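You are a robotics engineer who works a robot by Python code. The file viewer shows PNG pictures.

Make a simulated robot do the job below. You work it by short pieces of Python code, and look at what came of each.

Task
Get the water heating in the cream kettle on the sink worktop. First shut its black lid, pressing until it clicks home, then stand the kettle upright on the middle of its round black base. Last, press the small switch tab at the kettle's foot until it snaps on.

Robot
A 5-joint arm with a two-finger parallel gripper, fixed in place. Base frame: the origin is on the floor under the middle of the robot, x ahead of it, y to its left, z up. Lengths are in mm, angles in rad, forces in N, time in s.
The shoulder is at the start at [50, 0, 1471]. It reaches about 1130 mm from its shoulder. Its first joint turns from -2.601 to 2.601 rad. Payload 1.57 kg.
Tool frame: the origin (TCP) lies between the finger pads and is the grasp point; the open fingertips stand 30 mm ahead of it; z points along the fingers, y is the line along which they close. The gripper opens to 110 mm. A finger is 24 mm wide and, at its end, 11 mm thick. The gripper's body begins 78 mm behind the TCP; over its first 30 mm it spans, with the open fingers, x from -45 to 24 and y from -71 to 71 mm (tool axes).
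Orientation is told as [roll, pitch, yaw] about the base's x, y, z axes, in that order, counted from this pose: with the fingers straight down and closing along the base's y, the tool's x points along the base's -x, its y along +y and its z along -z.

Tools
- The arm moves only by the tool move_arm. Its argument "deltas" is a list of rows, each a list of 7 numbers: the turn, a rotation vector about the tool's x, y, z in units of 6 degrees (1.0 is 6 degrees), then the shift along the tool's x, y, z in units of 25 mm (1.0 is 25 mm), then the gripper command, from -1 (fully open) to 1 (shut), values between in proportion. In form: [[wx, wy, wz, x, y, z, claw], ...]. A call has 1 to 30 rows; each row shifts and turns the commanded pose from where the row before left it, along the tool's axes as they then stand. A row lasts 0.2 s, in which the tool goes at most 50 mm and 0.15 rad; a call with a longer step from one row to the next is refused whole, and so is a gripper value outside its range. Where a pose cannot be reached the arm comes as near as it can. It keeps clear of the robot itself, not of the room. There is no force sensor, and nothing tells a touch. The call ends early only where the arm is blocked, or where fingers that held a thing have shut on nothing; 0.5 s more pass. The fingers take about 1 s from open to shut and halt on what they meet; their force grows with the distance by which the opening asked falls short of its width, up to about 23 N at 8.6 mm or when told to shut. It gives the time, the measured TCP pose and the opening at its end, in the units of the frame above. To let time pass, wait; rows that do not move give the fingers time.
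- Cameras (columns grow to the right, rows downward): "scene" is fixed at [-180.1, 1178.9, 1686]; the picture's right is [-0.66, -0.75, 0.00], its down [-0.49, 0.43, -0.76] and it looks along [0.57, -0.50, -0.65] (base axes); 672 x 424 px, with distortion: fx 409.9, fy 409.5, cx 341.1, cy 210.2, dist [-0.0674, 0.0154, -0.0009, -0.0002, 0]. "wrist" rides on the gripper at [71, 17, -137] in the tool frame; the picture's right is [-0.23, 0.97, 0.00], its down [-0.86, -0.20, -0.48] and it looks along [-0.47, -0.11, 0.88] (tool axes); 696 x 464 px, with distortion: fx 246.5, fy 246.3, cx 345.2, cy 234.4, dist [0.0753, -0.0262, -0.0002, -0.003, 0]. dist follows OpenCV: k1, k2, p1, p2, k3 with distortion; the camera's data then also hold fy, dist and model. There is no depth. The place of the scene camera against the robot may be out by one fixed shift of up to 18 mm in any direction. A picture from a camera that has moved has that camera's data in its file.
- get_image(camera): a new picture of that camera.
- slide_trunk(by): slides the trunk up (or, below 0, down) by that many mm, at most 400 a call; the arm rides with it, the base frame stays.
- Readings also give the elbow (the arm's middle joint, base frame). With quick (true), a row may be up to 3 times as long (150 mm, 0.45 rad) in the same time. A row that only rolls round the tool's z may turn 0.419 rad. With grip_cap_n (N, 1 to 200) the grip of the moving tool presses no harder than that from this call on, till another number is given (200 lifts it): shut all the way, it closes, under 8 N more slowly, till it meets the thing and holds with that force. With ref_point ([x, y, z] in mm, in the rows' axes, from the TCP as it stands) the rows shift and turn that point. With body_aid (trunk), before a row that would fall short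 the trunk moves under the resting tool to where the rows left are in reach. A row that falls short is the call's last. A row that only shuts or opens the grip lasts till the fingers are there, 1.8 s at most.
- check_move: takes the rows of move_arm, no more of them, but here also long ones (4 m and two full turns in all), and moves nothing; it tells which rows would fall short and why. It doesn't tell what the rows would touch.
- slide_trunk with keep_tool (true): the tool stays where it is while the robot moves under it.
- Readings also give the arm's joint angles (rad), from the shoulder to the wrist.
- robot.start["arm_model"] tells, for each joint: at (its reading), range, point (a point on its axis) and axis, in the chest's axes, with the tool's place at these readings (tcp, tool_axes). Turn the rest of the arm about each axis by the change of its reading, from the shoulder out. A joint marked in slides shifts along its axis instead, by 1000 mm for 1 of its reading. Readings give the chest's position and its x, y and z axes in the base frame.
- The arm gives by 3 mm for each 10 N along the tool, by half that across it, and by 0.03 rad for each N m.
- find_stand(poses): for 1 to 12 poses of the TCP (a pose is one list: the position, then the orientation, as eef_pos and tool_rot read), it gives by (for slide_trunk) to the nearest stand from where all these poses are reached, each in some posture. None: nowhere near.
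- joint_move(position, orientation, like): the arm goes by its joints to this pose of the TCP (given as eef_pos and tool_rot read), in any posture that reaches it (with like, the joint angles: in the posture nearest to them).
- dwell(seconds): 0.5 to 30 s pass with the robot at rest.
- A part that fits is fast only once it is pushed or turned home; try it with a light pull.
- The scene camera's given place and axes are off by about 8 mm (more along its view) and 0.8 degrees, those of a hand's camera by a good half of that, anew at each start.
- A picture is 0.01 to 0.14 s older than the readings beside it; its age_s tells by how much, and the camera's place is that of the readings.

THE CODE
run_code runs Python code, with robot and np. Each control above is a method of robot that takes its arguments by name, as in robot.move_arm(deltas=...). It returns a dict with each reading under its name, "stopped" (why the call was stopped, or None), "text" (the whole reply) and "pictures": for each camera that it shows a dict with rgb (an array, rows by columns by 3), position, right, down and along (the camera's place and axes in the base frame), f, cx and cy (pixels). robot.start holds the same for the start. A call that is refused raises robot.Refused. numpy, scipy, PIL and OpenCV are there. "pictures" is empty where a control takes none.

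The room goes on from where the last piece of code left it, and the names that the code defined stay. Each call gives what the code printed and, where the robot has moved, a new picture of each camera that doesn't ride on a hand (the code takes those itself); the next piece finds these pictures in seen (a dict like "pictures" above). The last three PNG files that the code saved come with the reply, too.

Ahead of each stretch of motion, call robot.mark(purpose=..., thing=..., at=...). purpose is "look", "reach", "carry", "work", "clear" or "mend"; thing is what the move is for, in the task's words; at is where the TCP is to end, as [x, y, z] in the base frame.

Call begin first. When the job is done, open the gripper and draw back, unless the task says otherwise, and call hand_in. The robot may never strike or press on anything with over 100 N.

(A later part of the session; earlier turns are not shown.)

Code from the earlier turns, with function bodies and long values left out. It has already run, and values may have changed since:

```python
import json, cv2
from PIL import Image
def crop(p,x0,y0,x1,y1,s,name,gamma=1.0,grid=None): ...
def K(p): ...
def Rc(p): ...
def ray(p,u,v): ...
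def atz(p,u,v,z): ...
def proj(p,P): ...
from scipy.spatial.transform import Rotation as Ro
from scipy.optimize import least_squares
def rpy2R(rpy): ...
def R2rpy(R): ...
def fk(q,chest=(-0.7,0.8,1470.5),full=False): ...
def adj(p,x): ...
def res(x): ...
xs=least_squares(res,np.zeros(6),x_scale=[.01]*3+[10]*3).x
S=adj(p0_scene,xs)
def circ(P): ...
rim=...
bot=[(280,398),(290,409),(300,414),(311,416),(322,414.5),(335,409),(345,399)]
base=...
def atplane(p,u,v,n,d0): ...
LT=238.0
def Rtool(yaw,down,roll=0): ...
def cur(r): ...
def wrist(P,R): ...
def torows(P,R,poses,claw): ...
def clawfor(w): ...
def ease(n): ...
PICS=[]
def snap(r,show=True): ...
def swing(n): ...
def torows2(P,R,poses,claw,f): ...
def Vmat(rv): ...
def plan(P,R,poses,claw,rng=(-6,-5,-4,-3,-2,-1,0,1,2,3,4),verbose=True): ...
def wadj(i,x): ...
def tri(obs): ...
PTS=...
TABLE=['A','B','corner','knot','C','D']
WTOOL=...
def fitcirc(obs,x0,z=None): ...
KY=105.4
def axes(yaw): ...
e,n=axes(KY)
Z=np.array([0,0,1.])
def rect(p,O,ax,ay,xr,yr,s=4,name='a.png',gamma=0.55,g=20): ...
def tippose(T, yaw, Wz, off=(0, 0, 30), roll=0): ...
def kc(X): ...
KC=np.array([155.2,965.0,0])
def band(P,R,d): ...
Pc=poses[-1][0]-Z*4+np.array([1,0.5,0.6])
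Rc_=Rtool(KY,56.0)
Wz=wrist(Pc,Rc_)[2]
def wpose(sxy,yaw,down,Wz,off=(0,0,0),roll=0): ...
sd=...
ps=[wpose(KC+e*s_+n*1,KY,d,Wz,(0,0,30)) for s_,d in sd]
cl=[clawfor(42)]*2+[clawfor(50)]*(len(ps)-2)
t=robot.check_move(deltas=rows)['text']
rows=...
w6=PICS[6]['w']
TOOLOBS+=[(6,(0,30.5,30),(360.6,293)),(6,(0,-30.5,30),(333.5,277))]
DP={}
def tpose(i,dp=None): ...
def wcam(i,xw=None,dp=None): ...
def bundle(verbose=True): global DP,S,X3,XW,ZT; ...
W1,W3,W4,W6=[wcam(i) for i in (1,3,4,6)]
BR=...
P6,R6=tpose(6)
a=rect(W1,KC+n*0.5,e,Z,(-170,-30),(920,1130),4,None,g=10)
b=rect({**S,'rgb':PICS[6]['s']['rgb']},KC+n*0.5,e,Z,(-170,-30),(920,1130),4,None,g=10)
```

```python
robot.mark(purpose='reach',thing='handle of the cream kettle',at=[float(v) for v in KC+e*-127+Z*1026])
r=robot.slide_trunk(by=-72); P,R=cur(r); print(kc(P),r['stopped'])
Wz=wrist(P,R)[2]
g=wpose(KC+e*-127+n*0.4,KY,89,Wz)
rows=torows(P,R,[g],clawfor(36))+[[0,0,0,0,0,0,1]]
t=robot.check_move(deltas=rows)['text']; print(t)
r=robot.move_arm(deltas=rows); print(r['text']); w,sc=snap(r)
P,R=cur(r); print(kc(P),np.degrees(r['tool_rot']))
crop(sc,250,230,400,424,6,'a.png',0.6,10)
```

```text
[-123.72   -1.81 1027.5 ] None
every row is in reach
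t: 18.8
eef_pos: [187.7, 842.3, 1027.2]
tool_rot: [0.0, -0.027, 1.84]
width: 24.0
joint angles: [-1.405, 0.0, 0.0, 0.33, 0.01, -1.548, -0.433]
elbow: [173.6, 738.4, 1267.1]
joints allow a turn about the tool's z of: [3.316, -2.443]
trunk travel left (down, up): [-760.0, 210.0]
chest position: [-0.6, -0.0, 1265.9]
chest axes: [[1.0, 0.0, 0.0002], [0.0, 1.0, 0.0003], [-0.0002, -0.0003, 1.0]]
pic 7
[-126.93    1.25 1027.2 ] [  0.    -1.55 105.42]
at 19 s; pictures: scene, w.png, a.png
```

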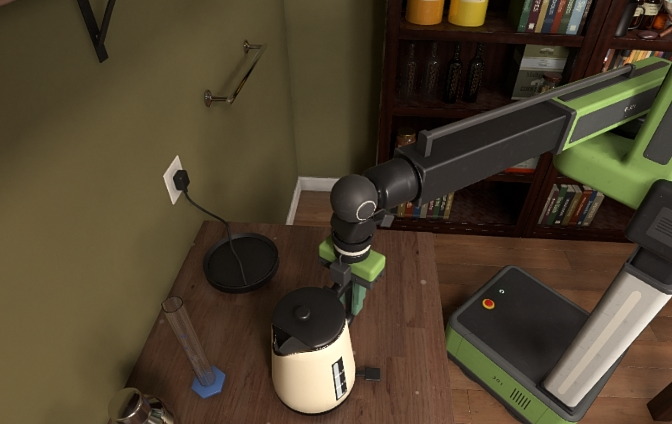

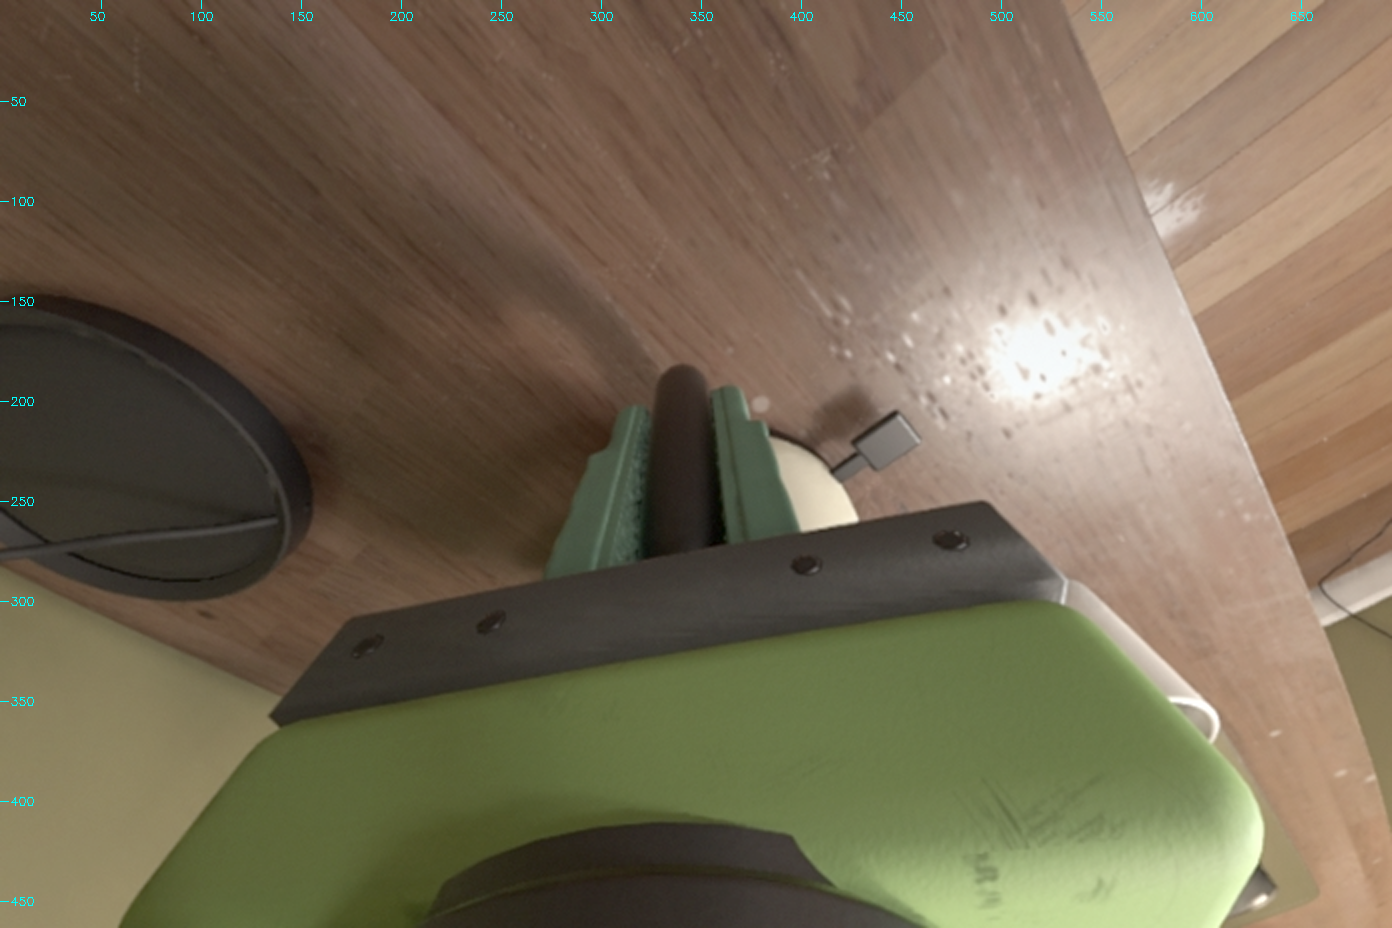

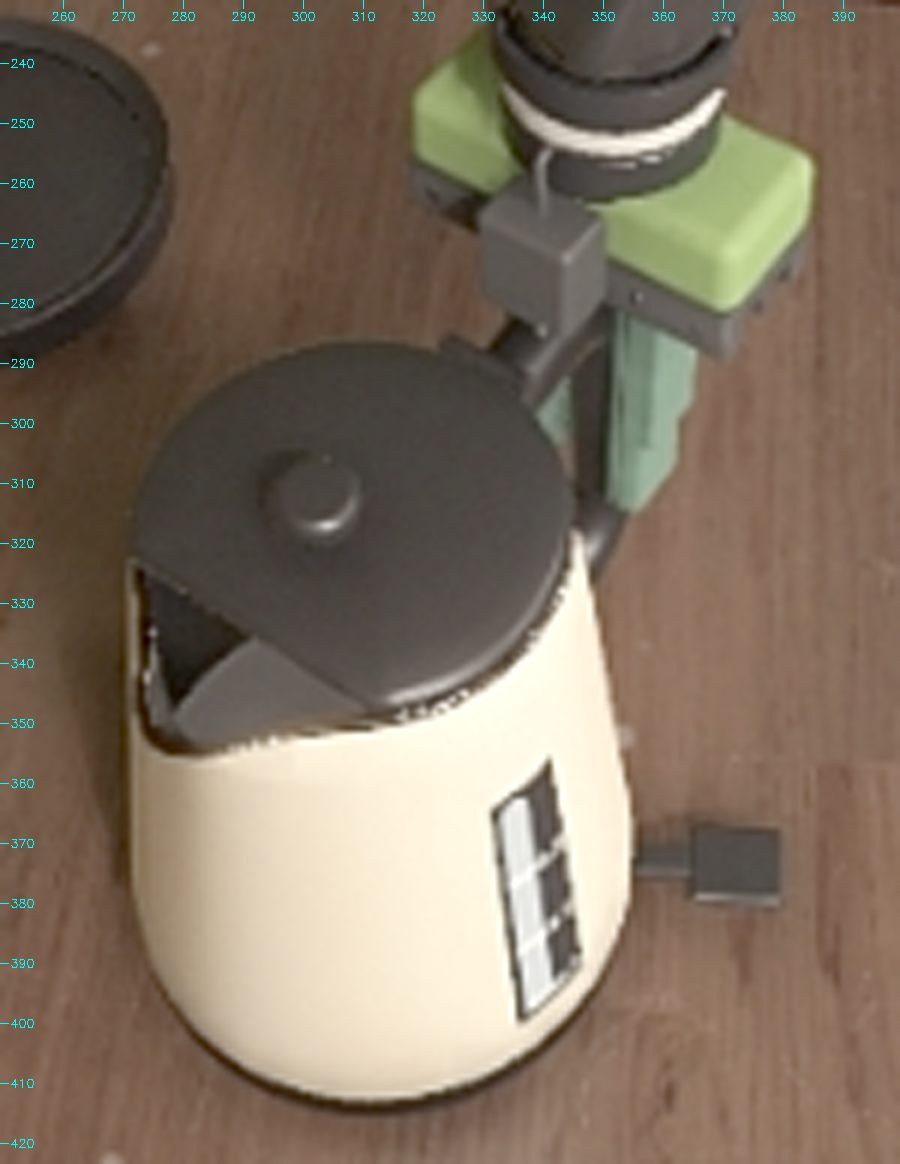

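```python
Pg,Rg=cur(r)
BC=np.array([495.2,919.1,925.2])
robot.mark(purpose='carry',thing='cream kettle',at=[448,805,1044])
r=robot.slide_trunk(by=50); print(r['text']); w,sc=snap(r)
P,R=cur(r); print(kc(P),np.degrees(r['tool_rot']))
crop(sc,250,210,400,424,5,'a.png',0.6,10)
a=crop(PICS[7]['w'],280,150,480,290,4,'b.png',0.6,10); b=crop(w,280,150,480,290,4,'b.png',0.6,10); Image.fromarray(np.hstack([a,b])).save('b.png')
```

```text
t: 20.0
eef_pos: [187.2, 843.7, 1079.8]
tool_rot: [-0.004, -0.007, 1.838]
width: 23.9
joint angles: [-1.41, 0.0, 0.0, 0.332, 0.0, -1.562, -0.429]
elbow: [168.6, 741.4, 1317.8]
trunk travel left (down, up): [-810.0, 160.0]
chest position: [1.1, 1.7, 1317.6]
chest axes: [[1.0, 0.0, 0.0], [0.0, 1.0, -0.001], [0.0, 0.001, 1.0]]
pic 8
[-125.44    1.36 1079.8 ] [ -0.23  -0.4  105.31]
at 20 s; pictures: scene, w.png, a.png, b.png
```

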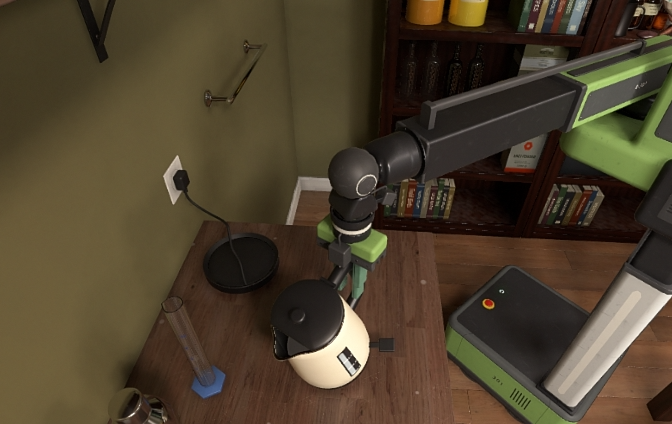

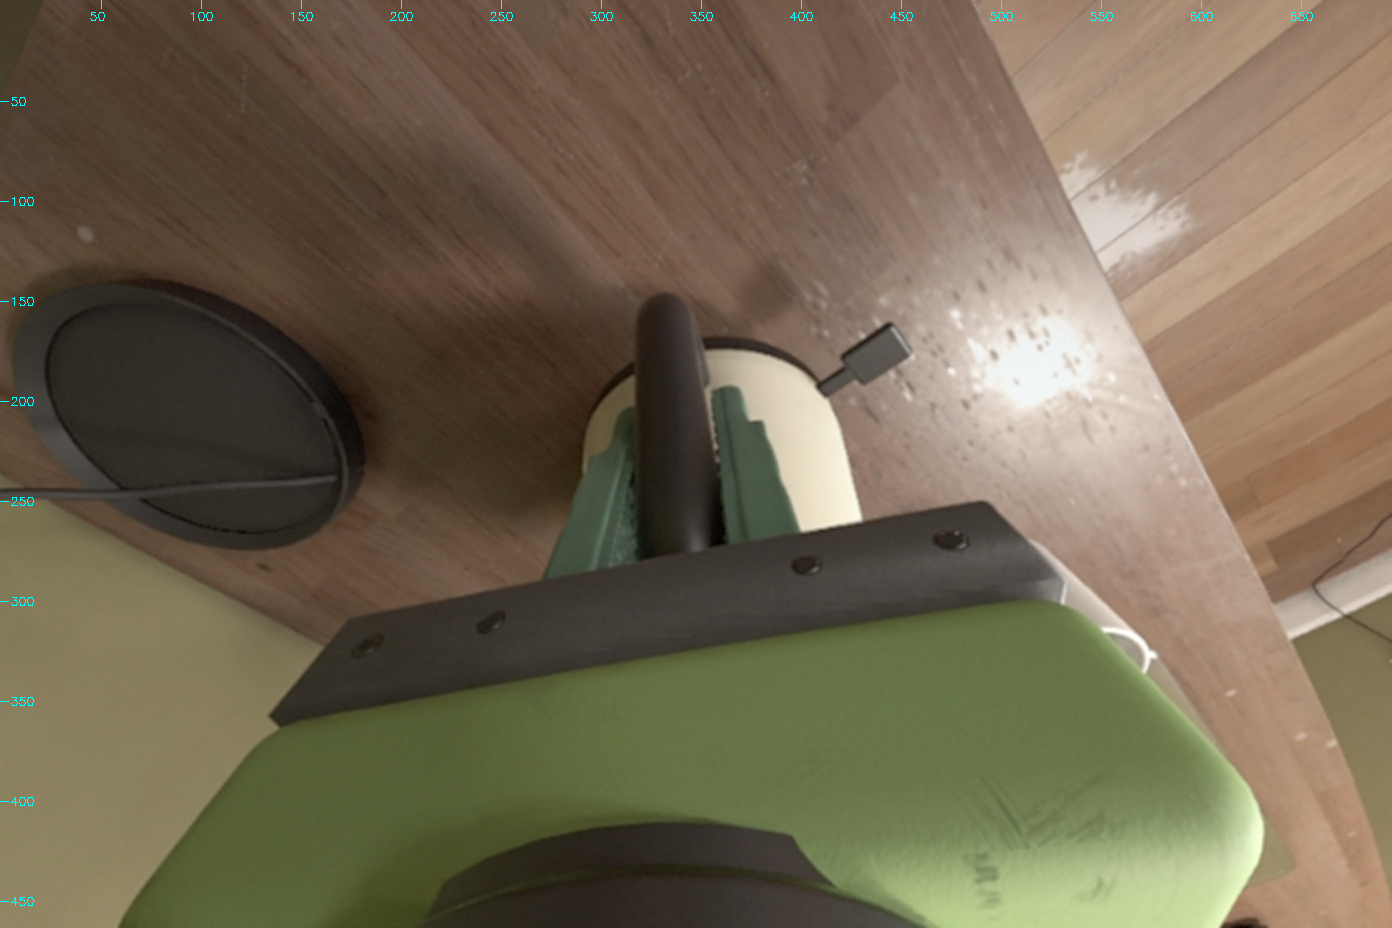

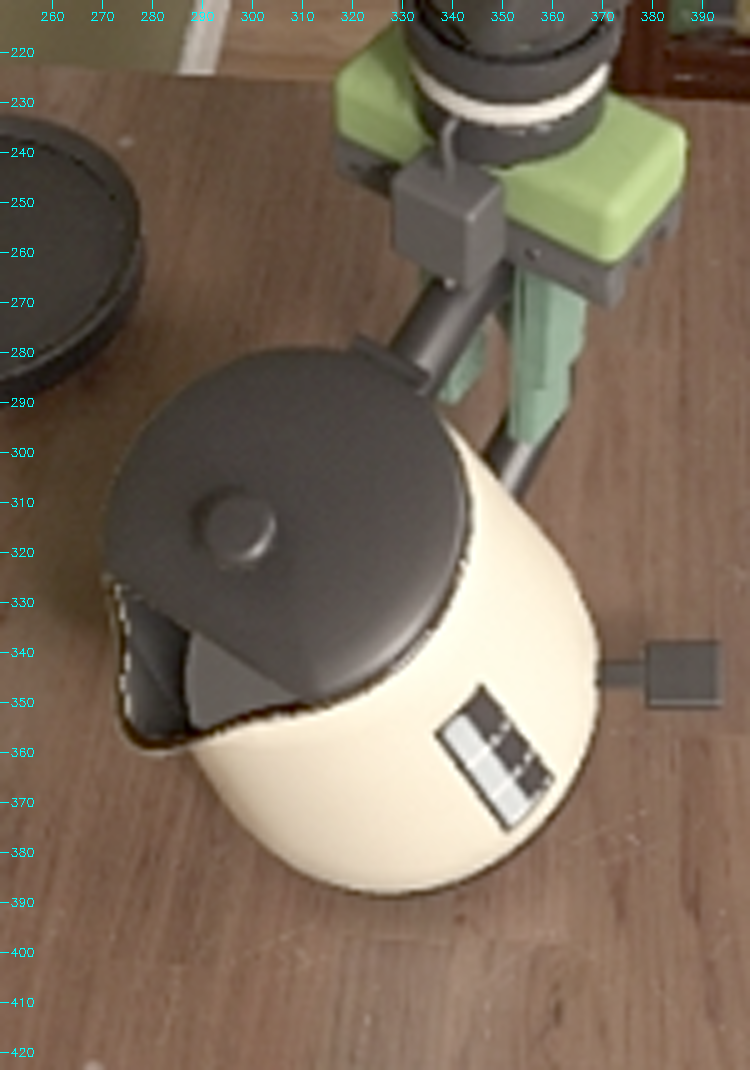

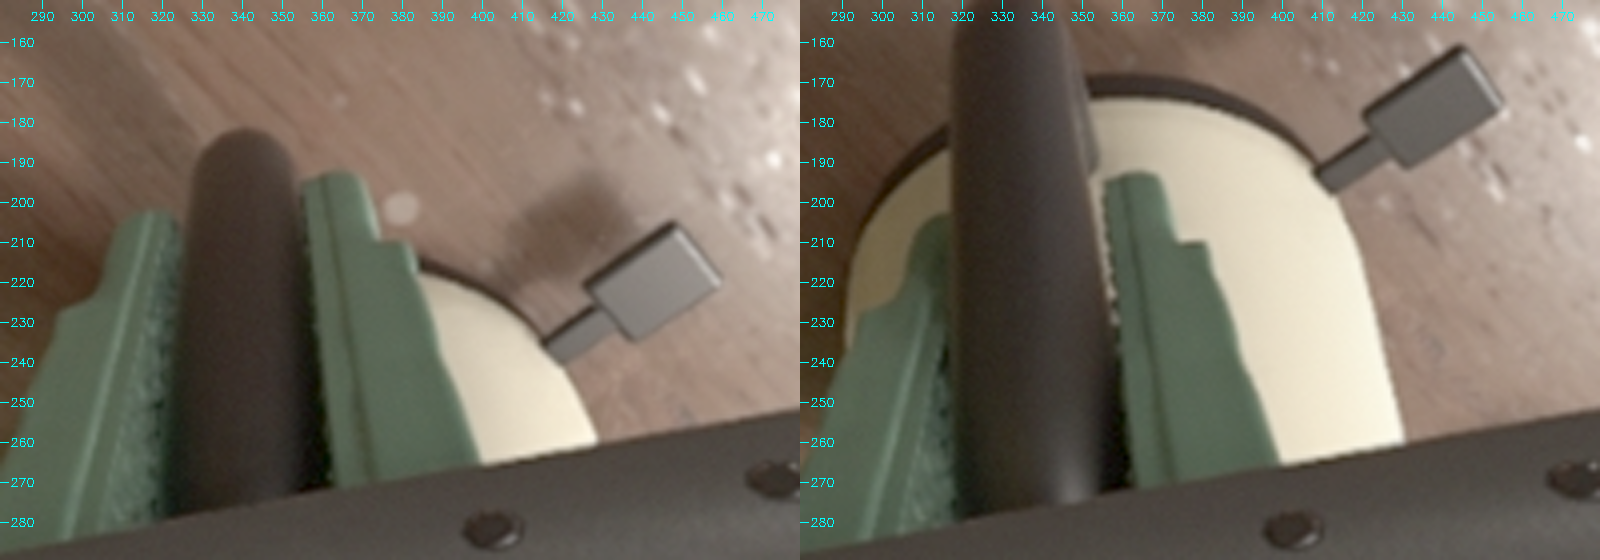

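```python
KC=np.array([156.3,961.5,0])
KR0=np.array([e,n,Z]).T; KO0=np.r_[KC[:2],ZT]
loc=lambda X:KR0.T@(X-KO0)
def onwall(p,q,rf,far=False):
    d=ray(p,*q); o=p['position']; ts=np.arange(400,1200,0.25); X=o+ts[:,None]*d
    f=np.linalg.norm(X[:,:2]-KC[:2],axis=1)-rf(X[:,2]); i=np.where(f<0)[0]; return X[i[-1] if far else i[0]]
# body radius from silhouettes
def sil(p,q):
    d=ray(p,*q); o=p['position']; ts=np.arange(50,1300,0.5); X=o+ts[:,None]*d; rr=np.linalg.norm(X[:,:2]-KC[:2],axis=1)
    i=np.argmin(rr+0.11*X[:,2]); return round(X[i,2]-ZT,1),round(rr[i],1)
print([sil(W3,q) for q in [(255,30),(262,62),(272,90),(286,130),(377,25),(381,60),(384,100),(387,130)]])
print([sil(S,q) for q in [(271,340),(271.3,370),(349,327),(353,350),(355,370)]], [sil(W1,q) for q in [(470,186),(490,214),(510,242)]])
rf=lambda z:np.interp(z-ZT,[0,30,195],[77,77,59.5])
print('water',loc(onwall(S,(313,329.3),lambda z:rf(z)-3,True)))
M=dict(knob=loc(atz(S,303.3,312.5,1133)),spout=loc(atz(S,276,353,1103)),hingeR=loc(X3['h1']),
 wa=loc(onwall(S,(331.5,364),rf)),wb=loc(onwall(S,(341,356.5),rf)),wc=loc(onwall(S,(336,400.3),rf)),wd=loc(onwall(S,(346,391),rf)),
 **{k:loc(X3[k]) for k in ['t1','t2','t3','t4']})
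for k,v in M.items(): print(k,v)
def kpose(obs,x0=np.zeros(6)):
    def res(x):
        Rk=Ro.from_rotvec(x[:3]).as_matrix()@KR0
        return np.concatenate([proj(p,KO0+x[3:]+Rk@M[k])[0]-q for p,d in obs for k,q in d.items()])
    o=least_squares(res,x0,x_scale=[.01]*3+[1]*3); print('res',o.fun.round(1))
    return KO0+o.x[3:],Ro.from_rotvec(o.x[:3]).as_matrix()@KR0
Ok,Rk=kpose([(S,dict(knob=(297.5,315.8),spout=(277,357),wa=(336.8,356.2),wb=(346,346.8),wc=(351,375.5),wd=(360.3,365.5),t1=(379,337.8),t2=(393.3,337.7),t3=(393.5,350.7),t4=(379,350.5))),(wcam(8),dict(t1=(420.7,178.5),t2=(445.5,161),t3=(456,175.5),t4=(432,192)))])
print(Ok,Ro.from_matrix(Rk).as_euler('xyz',degrees=True),'front edge',Ok+Rk@[75,0,0],'ZT',ZT)
P,R=cur(r)
for zz in [-78,-60,-45,-30,-15,0,30]:
    print(zz,loc(Pg+Rg[:,2]*zz),Rk.T@(P+R[:,2]*zz-Ok))
```

```text
[(np.float64(-2.8), np.float64(79.9)), (np.float64(43.2), np.float64(78.3)), (np.float64(82.0), np.float64(72.2)), (np.float64(137.2), np.float64(64.0)), (np.float64(29.1), np.float64(77.4)), (np.float64(75.5), np.float64(73.2)), (np.float64(127.1), np.float64(66.7)), (np.float64(165.5), np.float64(62.7))]
[(np.float64(141.8), np.float64(65.1)), (np.float64(40.9), np.float64(76.4)), (np.float64(153.6), np.float64(67.1)), (np.float64(77.1), np.float64(75.4)), (np.float64(-0.6), np.float64(80.9))] [(np.float64(33.2), np.float64(78.2)), (np.float64(101.4), np.float64(69.6)), (np.float64(159.1), np.float64(62.6))]
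water [-58.25 -42.21  48.83]
knob [ 11.76   2.19 224.67]
spout [ 76.56  -1.51 194.67]
hingeR [-61.5  -14.6  199.57]
wa [ 22.61  60.87 143.74]
wb [  1.89  65.16 140.77]
wc [27.44 71.62 32.63]
wd [ 3.15 76.69 31.9 ]
t1 [-58.33  79.34  25.05]
t2 [-72.3  102.64  24.01]
t3 [-52.9  113.72  24.06]
t4 [-38.32  90.11  23.39]
res [ 0.5  0.2 -0.   0.3 -0.4 -0.6 -0.2 -0.6  0.3  0.3  0.4 -0.   0.1  0.4
  0.2  0.4  0.2 -0.7 -0.2  0.1  0.9  0.8  0.5  0.4 -0.6 -0.1 -1.1 -0.8]
[171.08 905.75 930.84] [ -0.12  18.55 105.19] front edge [152.45 974.37 906.98] ZT 908.3316169159398
-78 [-125.36    1.38  196.84] [-133.48    0.61  194.61]
-60 [-124.88    1.38  178.85] [-127.64    0.58  177.59]
-45 [-124.47    1.38  163.85] [-122.77    0.55  163.4 ]
-30 [-124.07    1.38  148.86] [-117.9     0.52  149.21]
-15 [-123.66    1.38  133.86] [-113.03    0.49  135.03]
0 [-123.26    1.38  118.87] [-108.15    0.46  120.84]
30 [-122.45    1.38   88.88] [-98.41   0.4   92.46]
at 20 s; pictures: none, as the robot has not moved
```

```python
P,R=cur(r); PV=(0,0,-52)
Rc_=Rtool(KY,88.8); Wc=wrist(P,R)+Z*0.8; Pc=Wc+Rc_[:,2]*LT
piv=Pc+Rc_@np.array(PV); Wz=Wc[2]
ps=[wpose(piv,KY,88.8-22.8*t,Wz,PV) for t in ease(9)]
robot.mark(purpose='mend',thing='cream kettle',at=[float(v) for v in ps[-1][0]])
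rows=torows(Pc,Rc_,ps,1); t=robot.check_move(deltas=rows)['text']; print(t)
if 'every' not in t: rows=plan(Pc,Rc_,ps,1)
if rows:
    r=robot.move_arm(deltas=rows); print(r['text']); w,sc=snap(r); Pc,Rc_=ps[-1]
    P,R=cur(r); print(P-Pc,np.degrees(r['tool_rot']))
    crop(sc,250,210,400,424,5,'a.png',0.6,10); crop(w,260,90,480,290,5,'b.png',0.6,10)
```

```text
every row is in reach
t: 22.3
eef_pos: [182.4, 863.3, 1096.9]
tool_rot: [0.0, -0.387, 1.842]
width: 23.9
joint angles: [-1.372, 0.0, 0.0, 0.271, 0.183, -1.225, -0.501]
elbow: [184.0, 678.7, 1317.3]
joints allow a turn about the tool's z of: [3.491, -2.443]
trunk travel left (down, up): [-810.0, 160.0]
chest position: [1.1, 2.1, 1318.1]
chest axes: [[1.0, 0.0, 0.0], [0.0, 1.0, -0.0013], [0.0, 0.0013, 1.0]]
pic 9
[ 2.33 -2.69 -4.27] [  0.   -22.17 105.54]
at 22 s; pictures: scene, w.png, a.png, b.png
```

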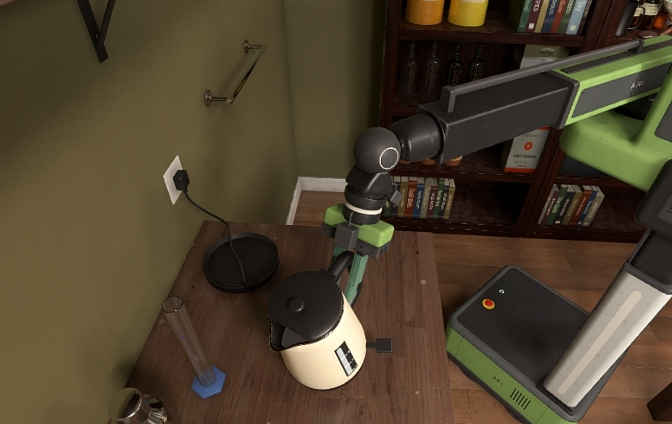

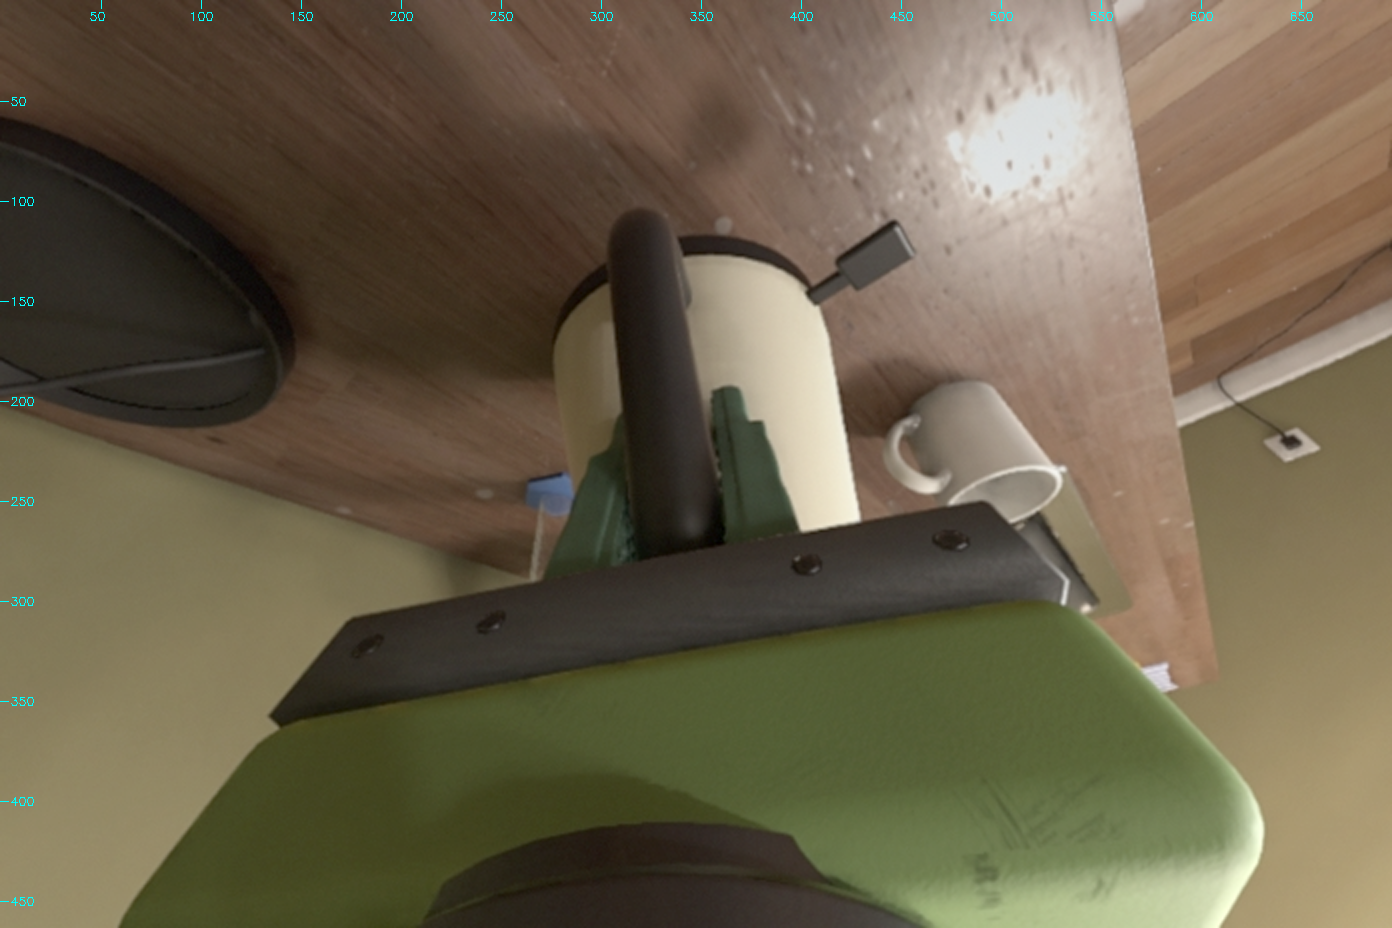

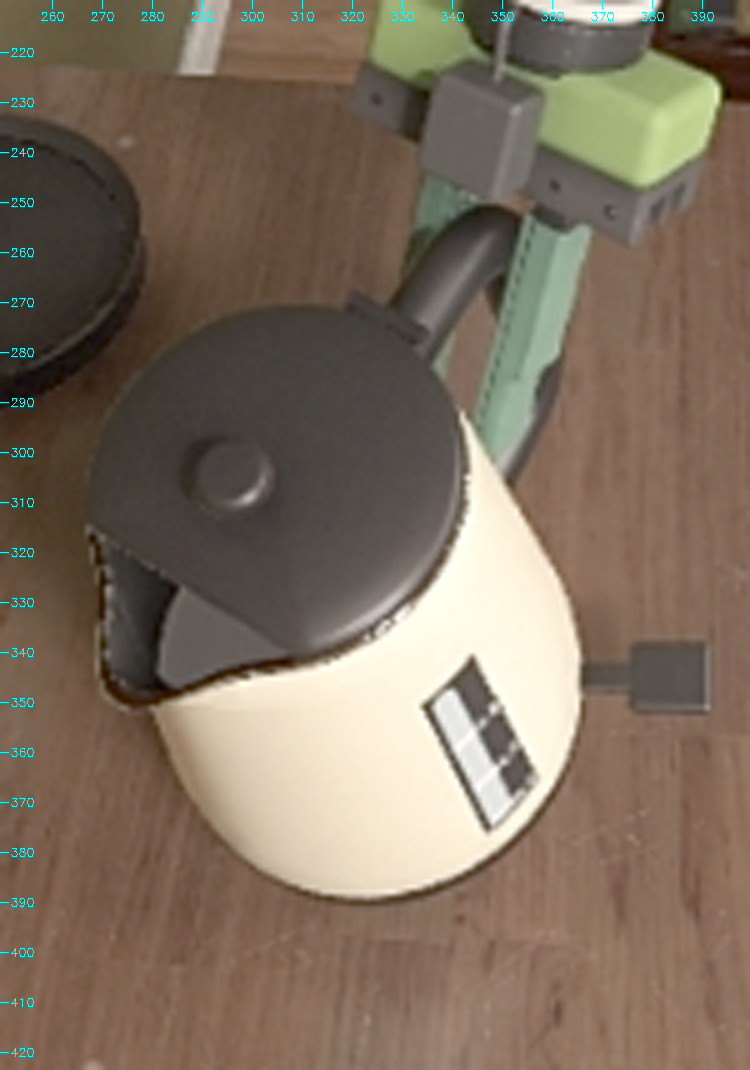

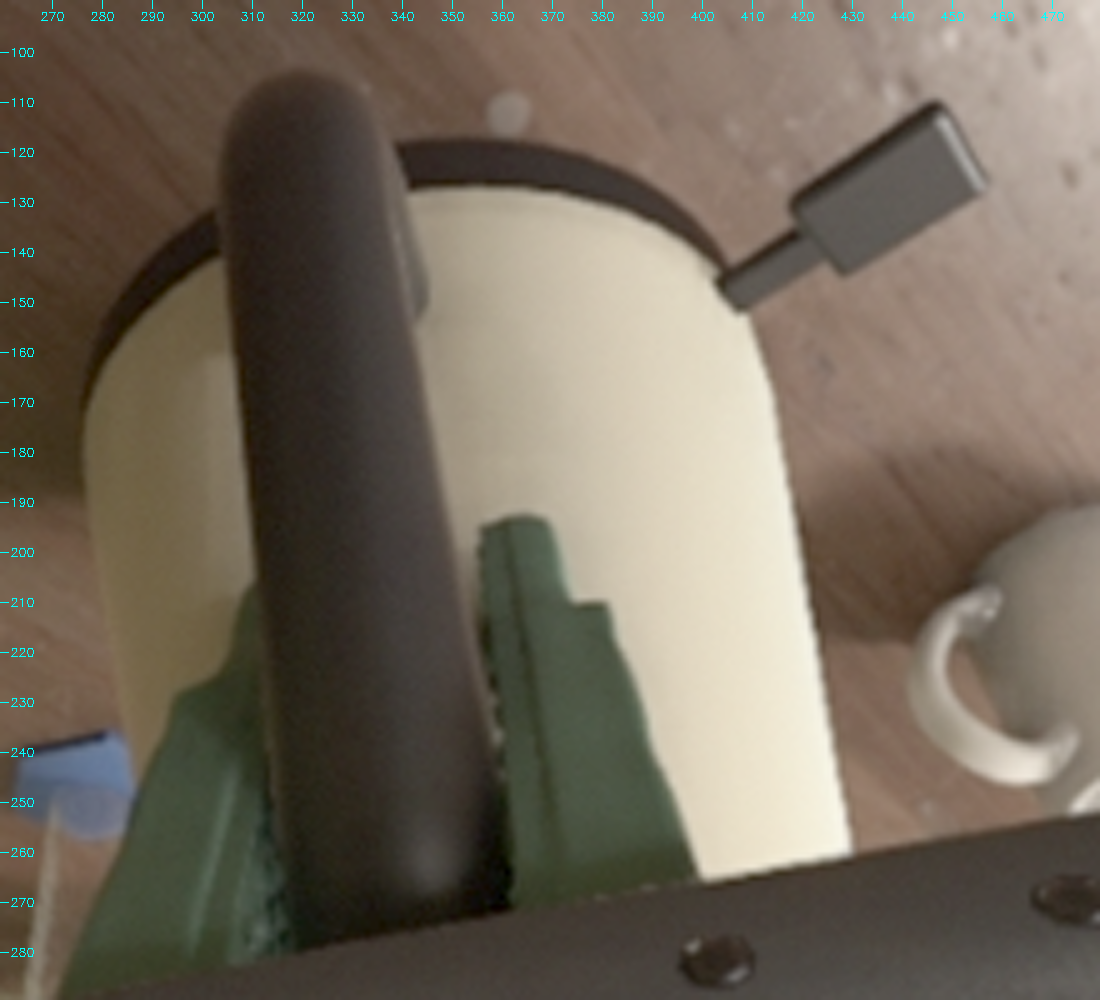

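```python
Ok,Rk=kpose([(S,dict(knob=(296.5,304.7),spout=(273,348.5),wa=(334,350.8),wb=(344.2,340.8),wc=(347,376),wd=(357,365),t1=(376,338.2),t2=(391.3,338),t3=(391.3,351.2),t4=(375.7,351.2))),(wcam(9),dict(t1=(418.3,131.5),t2=(447.3,110.5),t3=(457.5,126.3),t4=(428.7,144.8)))])
print(Ok,Ro.from_matrix(Rk).as_euler('xyz',degrees=True),'front edge',Ok+Rk@[75,0,0],'ZT',ZT)
P,R=cur(r)
for pt in [(0,0,-78),(0,0,-52),(0,0,0),(-12,0,30)]:
    print(pt,Rk.T@(P+R@np.array(pt)-Ok))
OK_T=R.T@(Ok-P); RK_T=R.T@Rk; print(OK_T)
```

```text
res [ 0.   0.5  0.3 -0.2  0.2 -0.9 -0.2 -0.1  0.8 -0.   0.6  0.6  0.8  0.4
  0.3  0.5  0.4 -0.7  0.7 -0.2  0.6  0.5  0.6  1.  -1.5  0.2 -1.1 -0.9]
[165.61 920.25 950.3 ] [  0.6   14.12 105.33] front edge [146.38 990.4  932.  ] ZT 908.3316169159398
(0, 0, -78) [-139.51    0.76  190.55]
(0, 0, -52) [-124.12    0.58  169.6 ]
(0, 0, 0) [-93.34   0.21 127.69]
(-12, 0, 30) [-65.91   0.11 110.61]
[  0.35   0.92 158.16]
at 22 s; pictures: none, as the robot has not moved
```

```python
P,R=cur(r)
DEF=1.85
Wc=wrist(P,R); Wz=Wc[2]; Rc_=Rtool(105.5,90-22.17-DEF); Pc=Wc+Rc_[:,2]*LT
piv0=P+R@np.array(PV)
YF=100.0; ef,nf=axes(YF)
Rf=Rtool(YF,90-36.3); pivf=BC-Rf@OK_T+Rf@np.array(PV)
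N=20; ps=[]
sm=lambda t:(lambda u:3*u*u-2*u**3)(np.clip(t,0,1))
for i in range(1,N+1):
    t=sm(i/N); l=sm(i/(0.5*N))
    lean=22.17+(36.3-22.17)*l; yaw=105.5+(YF-105.5)*t
    Pm,Rm=wpose(piv0+(pivf-piv0)*t,yaw,90-lean,Wz,PV)
    Rr=Rtool(yaw,90-lean-DEF-0.5*l); ps.append((wrist(Pm,Rm)+Rr[:,2]*LT,Rr))
    if i%2==0: print(i,Pm+Rm@OK_T)
robot.mark(purpose='carry',thing='cream kettle',at=[float(v) for v in BC-Rf@OK_T])
rows=torows(Pc,Rc_,ps,1); t=robot.check_move(deltas=rows)['text']; print(t)
if 'every' not in t: rows=plan(Pc,Rc_,ps,1)
if rows:
    r=robot.move_arm(deltas=rows); print(r['text']); w,sc=snap(r); Pc,Rc_=ps[-1]
    P,R=cur(r); print(P-Pc,np.degrees(r['tool_rot']),P+R@OK_T,Ro.from_matrix(R@RK_T).as_euler('xyz',degrees=True))
    crop(sc,160,120,330,305,6,'a.png',0.6,10); crop(w,260,90,480,290,5,'b.png',0.6,10)
```

```text
2 [173.79 923.78 954.24]
4 [196.47 931.57 964.61]
6 [231.11 939.51 978.71]
8 [274.84 943.9  991.91]
10 [324.37 941.57 997.81]
12 [374.93 934.95 997.81]
14 [421.39 928.84 997.81]
16 [459.66 923.8  997.81]
18 [485.63 920.37 997.81]
20 [495.2  919.1  997.81]
would fall short: row 16 (row 16: the arm can't take that pose from this posture; short by 19.0 mm and 0.0 rad; another posture of the arm reaches the last pose; with body_aid the robot looks for a place from which the rows are in reach)
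ok dz [-5, -4, -3, -2, -1]
t: 26.9
eef_pos: [513.9, 827.7, 1124.5]
tool_rot: [0.001, -0.669, 1.746]
width: 23.9
joint angles: [-0.948, 0.0, 0.0, 0.318, 0.518, -1.122, -0.92]
elbow: [480.7, 596.8, 1312.7]
joints allow a turn about the tool's z of: [3.84, -2.094]
trunk travel left (down, up): [-810.0, 160.0]
chest position: [0.1, 0.6, 1310.7]
chest axes: [[1.0, 0.0, -0.0006], [0.0, 1.0, -0.0012], [0.0006, 0.0012, 1.0]]
pic 10
[ 2.93 -7.26 -6.93] [  0.06 -38.33 100.04] [ 495.79  923.83 1000.21] [ 0.71 -2.03 99.87]
at 27 s; pictures: scene, w.png, a.png, b.png
```

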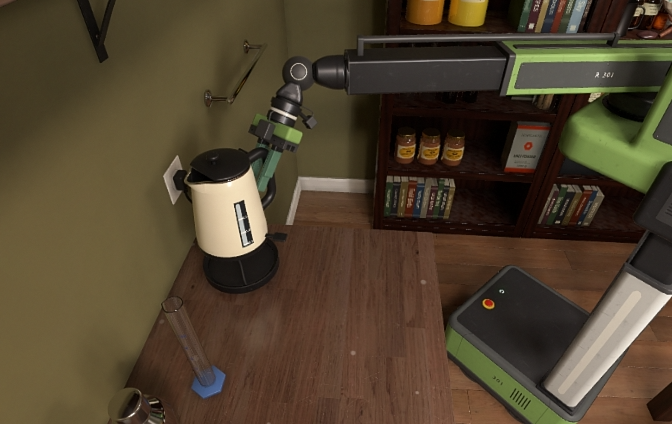

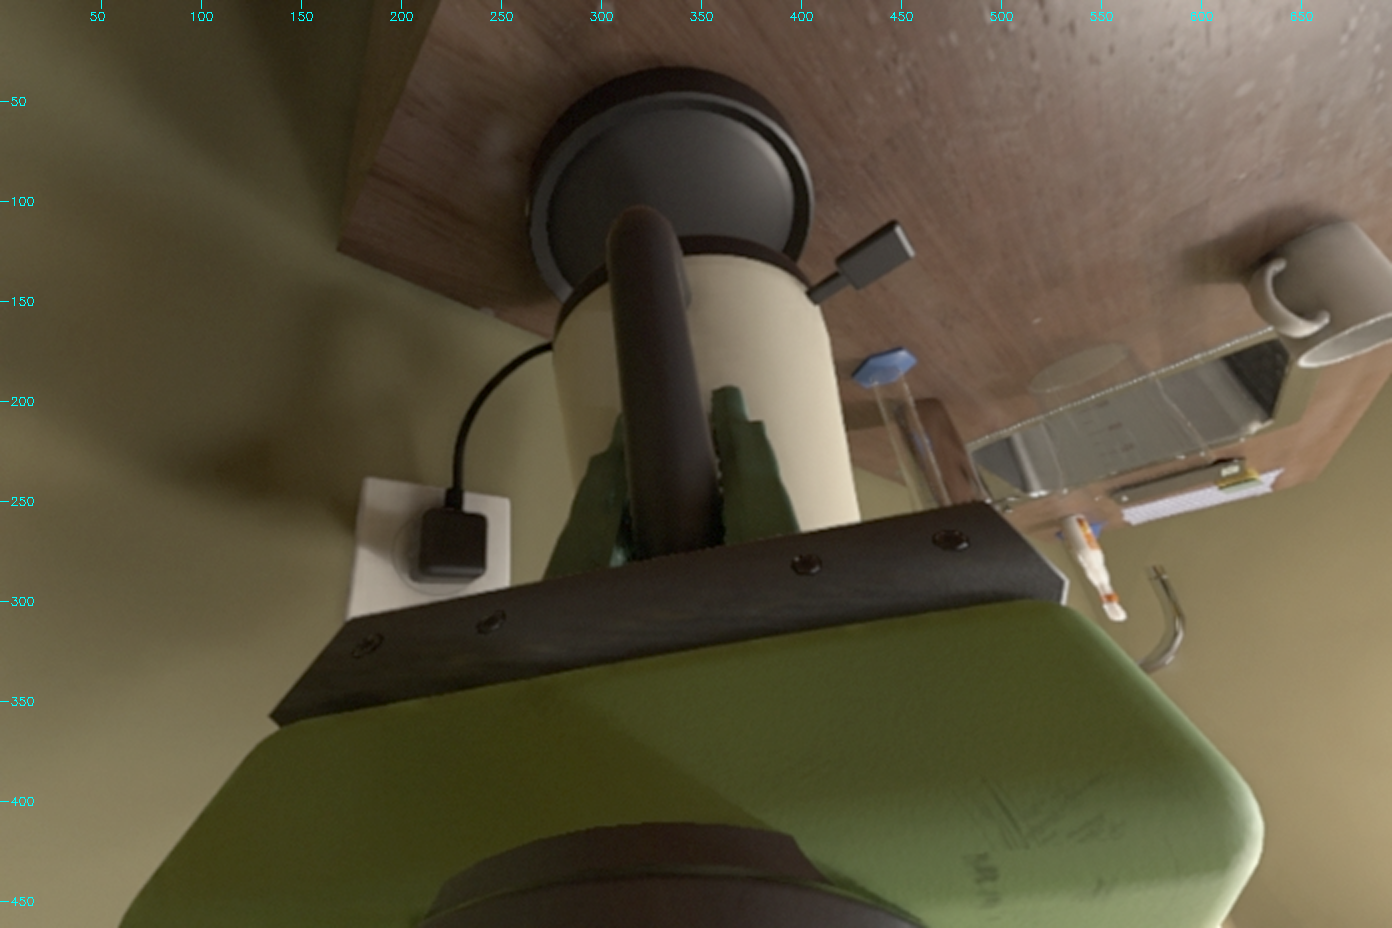

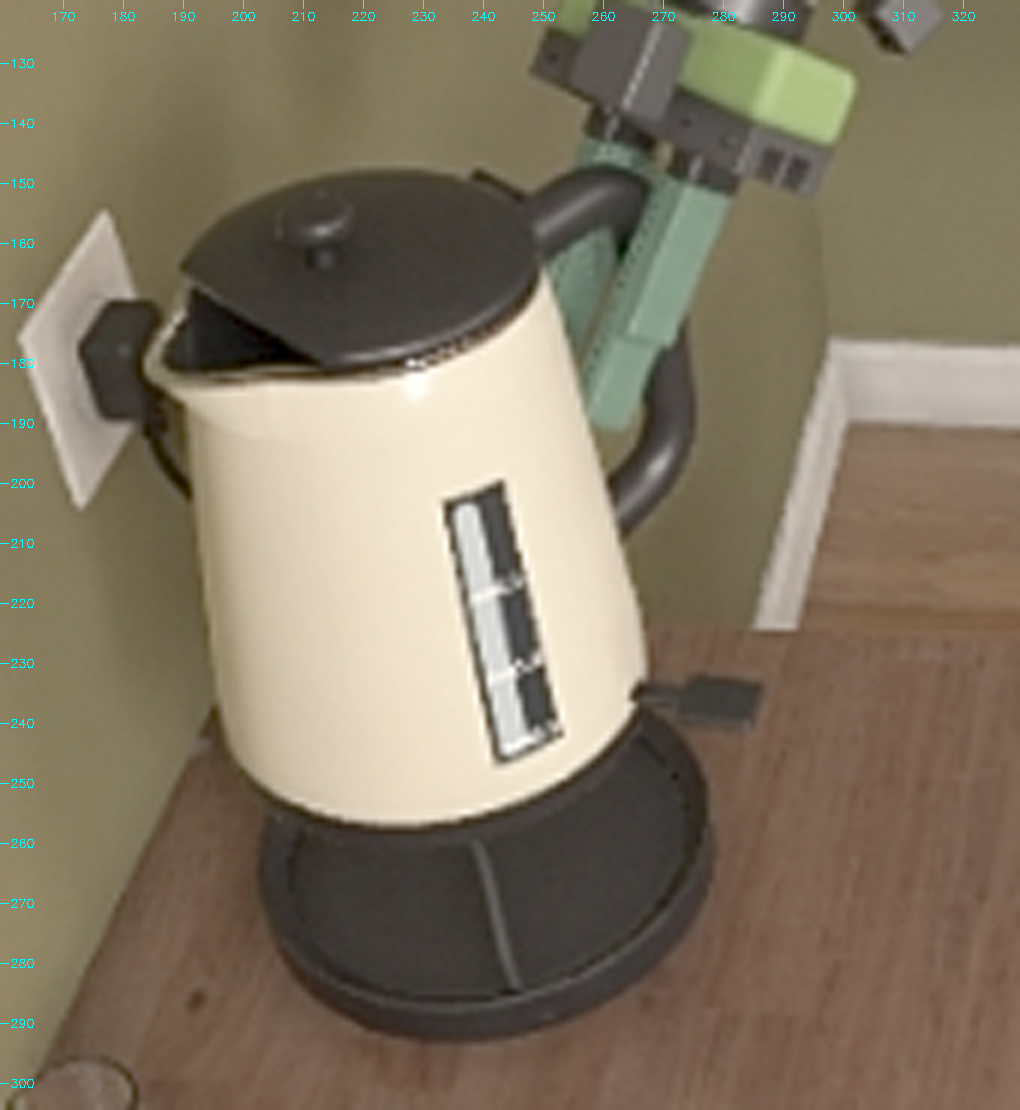

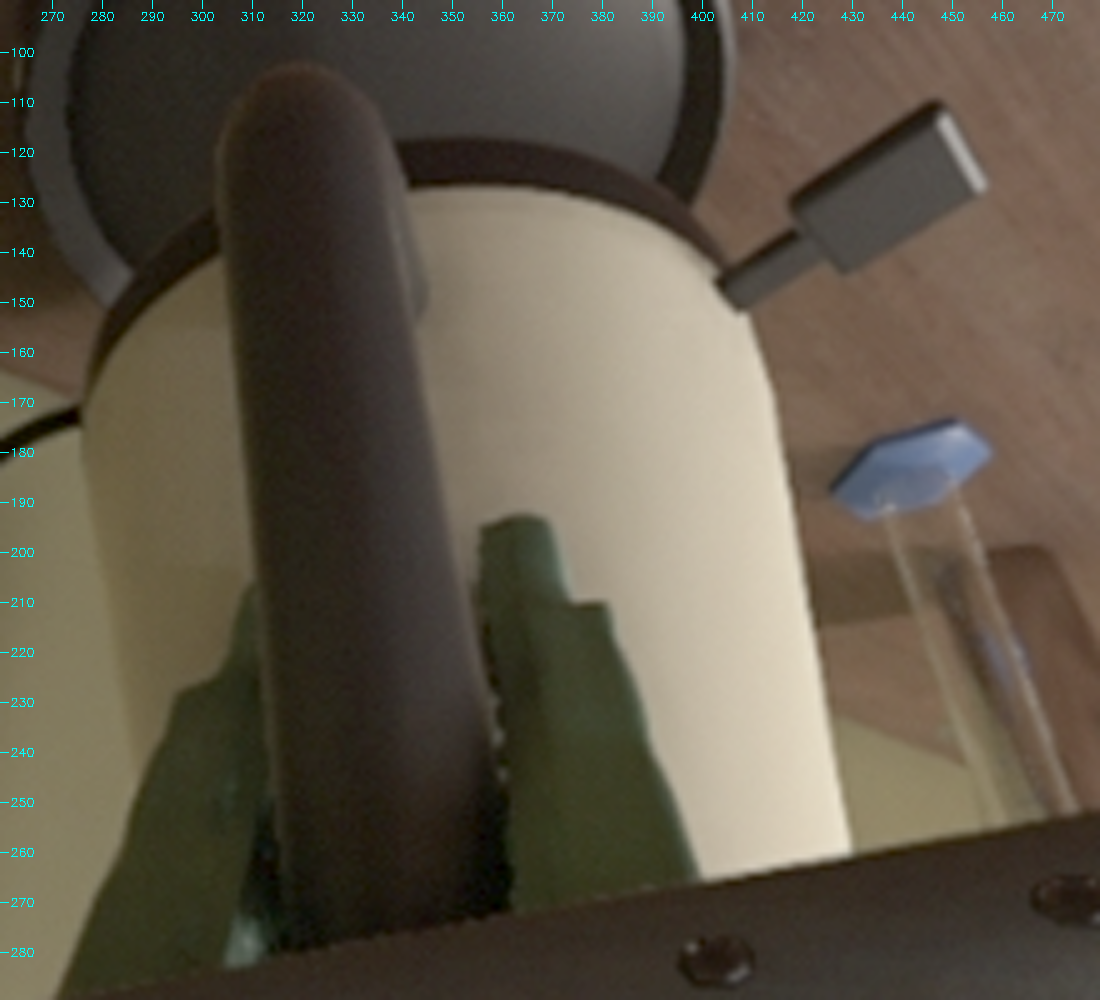

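```python
W10=wcam(10)
Ok,Rk=kpose([(S,dict(knob=(212.3,154.8),spout=(184.8,180.7),wa=(233.5,203),wb=(243,199.7),wc=(242.2,247),wd=(253.2,242),t1=(275.8,232.2),t2=(286.3,233),t3=(285,239.7),t4=(273.3,239))),(W10,dict(t1=(418.3,131.3),t2=(447.3,110.3),t3=(457.3,126.3),t4=(428.7,144.6)))],np.r_[0,0,-.1,340,-40,90])
print(Ok,Ro.from_matrix(Rk).as_euler('xyz',degrees=True))
def ring(O,Rr,rad,h=0,nn=72):
    a=np.linspace(0,2*np.pi,nn,endpoint=False); return O+np.c_[rad*np.cos(a),rad*np.sin(a),np.full(nn,h)]@Rr.T
def over(p,box,s_,sets,name,gamma=0.5):
    a=crop(p,*box,s_,name,gamma,10)
    for pts,col in sets:
        for u,v in proj(p,pts): cv2.circle(a,(int((u-box[0]+.5)*s_),int((v-box[1]+.5)*s_)),2,col,-1)
    Image.fromarray(a).save(name)
sets=[(ring(BC,np.eye(3),89.7,5.2),(255,0,0)),(ring(BC,np.eye(3),78.4),(255,255,0)),(ring(Ok,Rk,76,0),(0,255,0))]
over(W10,(250,25,430,185),7,sets,'a.png'); over({**S,'rgb':sc['rgb']},(180,140,300,300),7,sets+[(ring(Ok,Rk,58,195),(0,255,0))],'b.png')
```

```text
res [-0.4 -0.3  0.9  0.5 -0.2 -0.8  0.1 -0.3  0.7  0.7 -0.   1.  -0.7 -0.7
  0.7  0.  -0.6 -0.1 -1.3 -0.3  0.6  0.2  0.6  0.4 -0.5 -0.1 -0.5 -0.8]
[ 494.98  925.49 1001.66] [  1.93  -3.28 100.79]
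at 27 s; pictures: a.png, b.png
```

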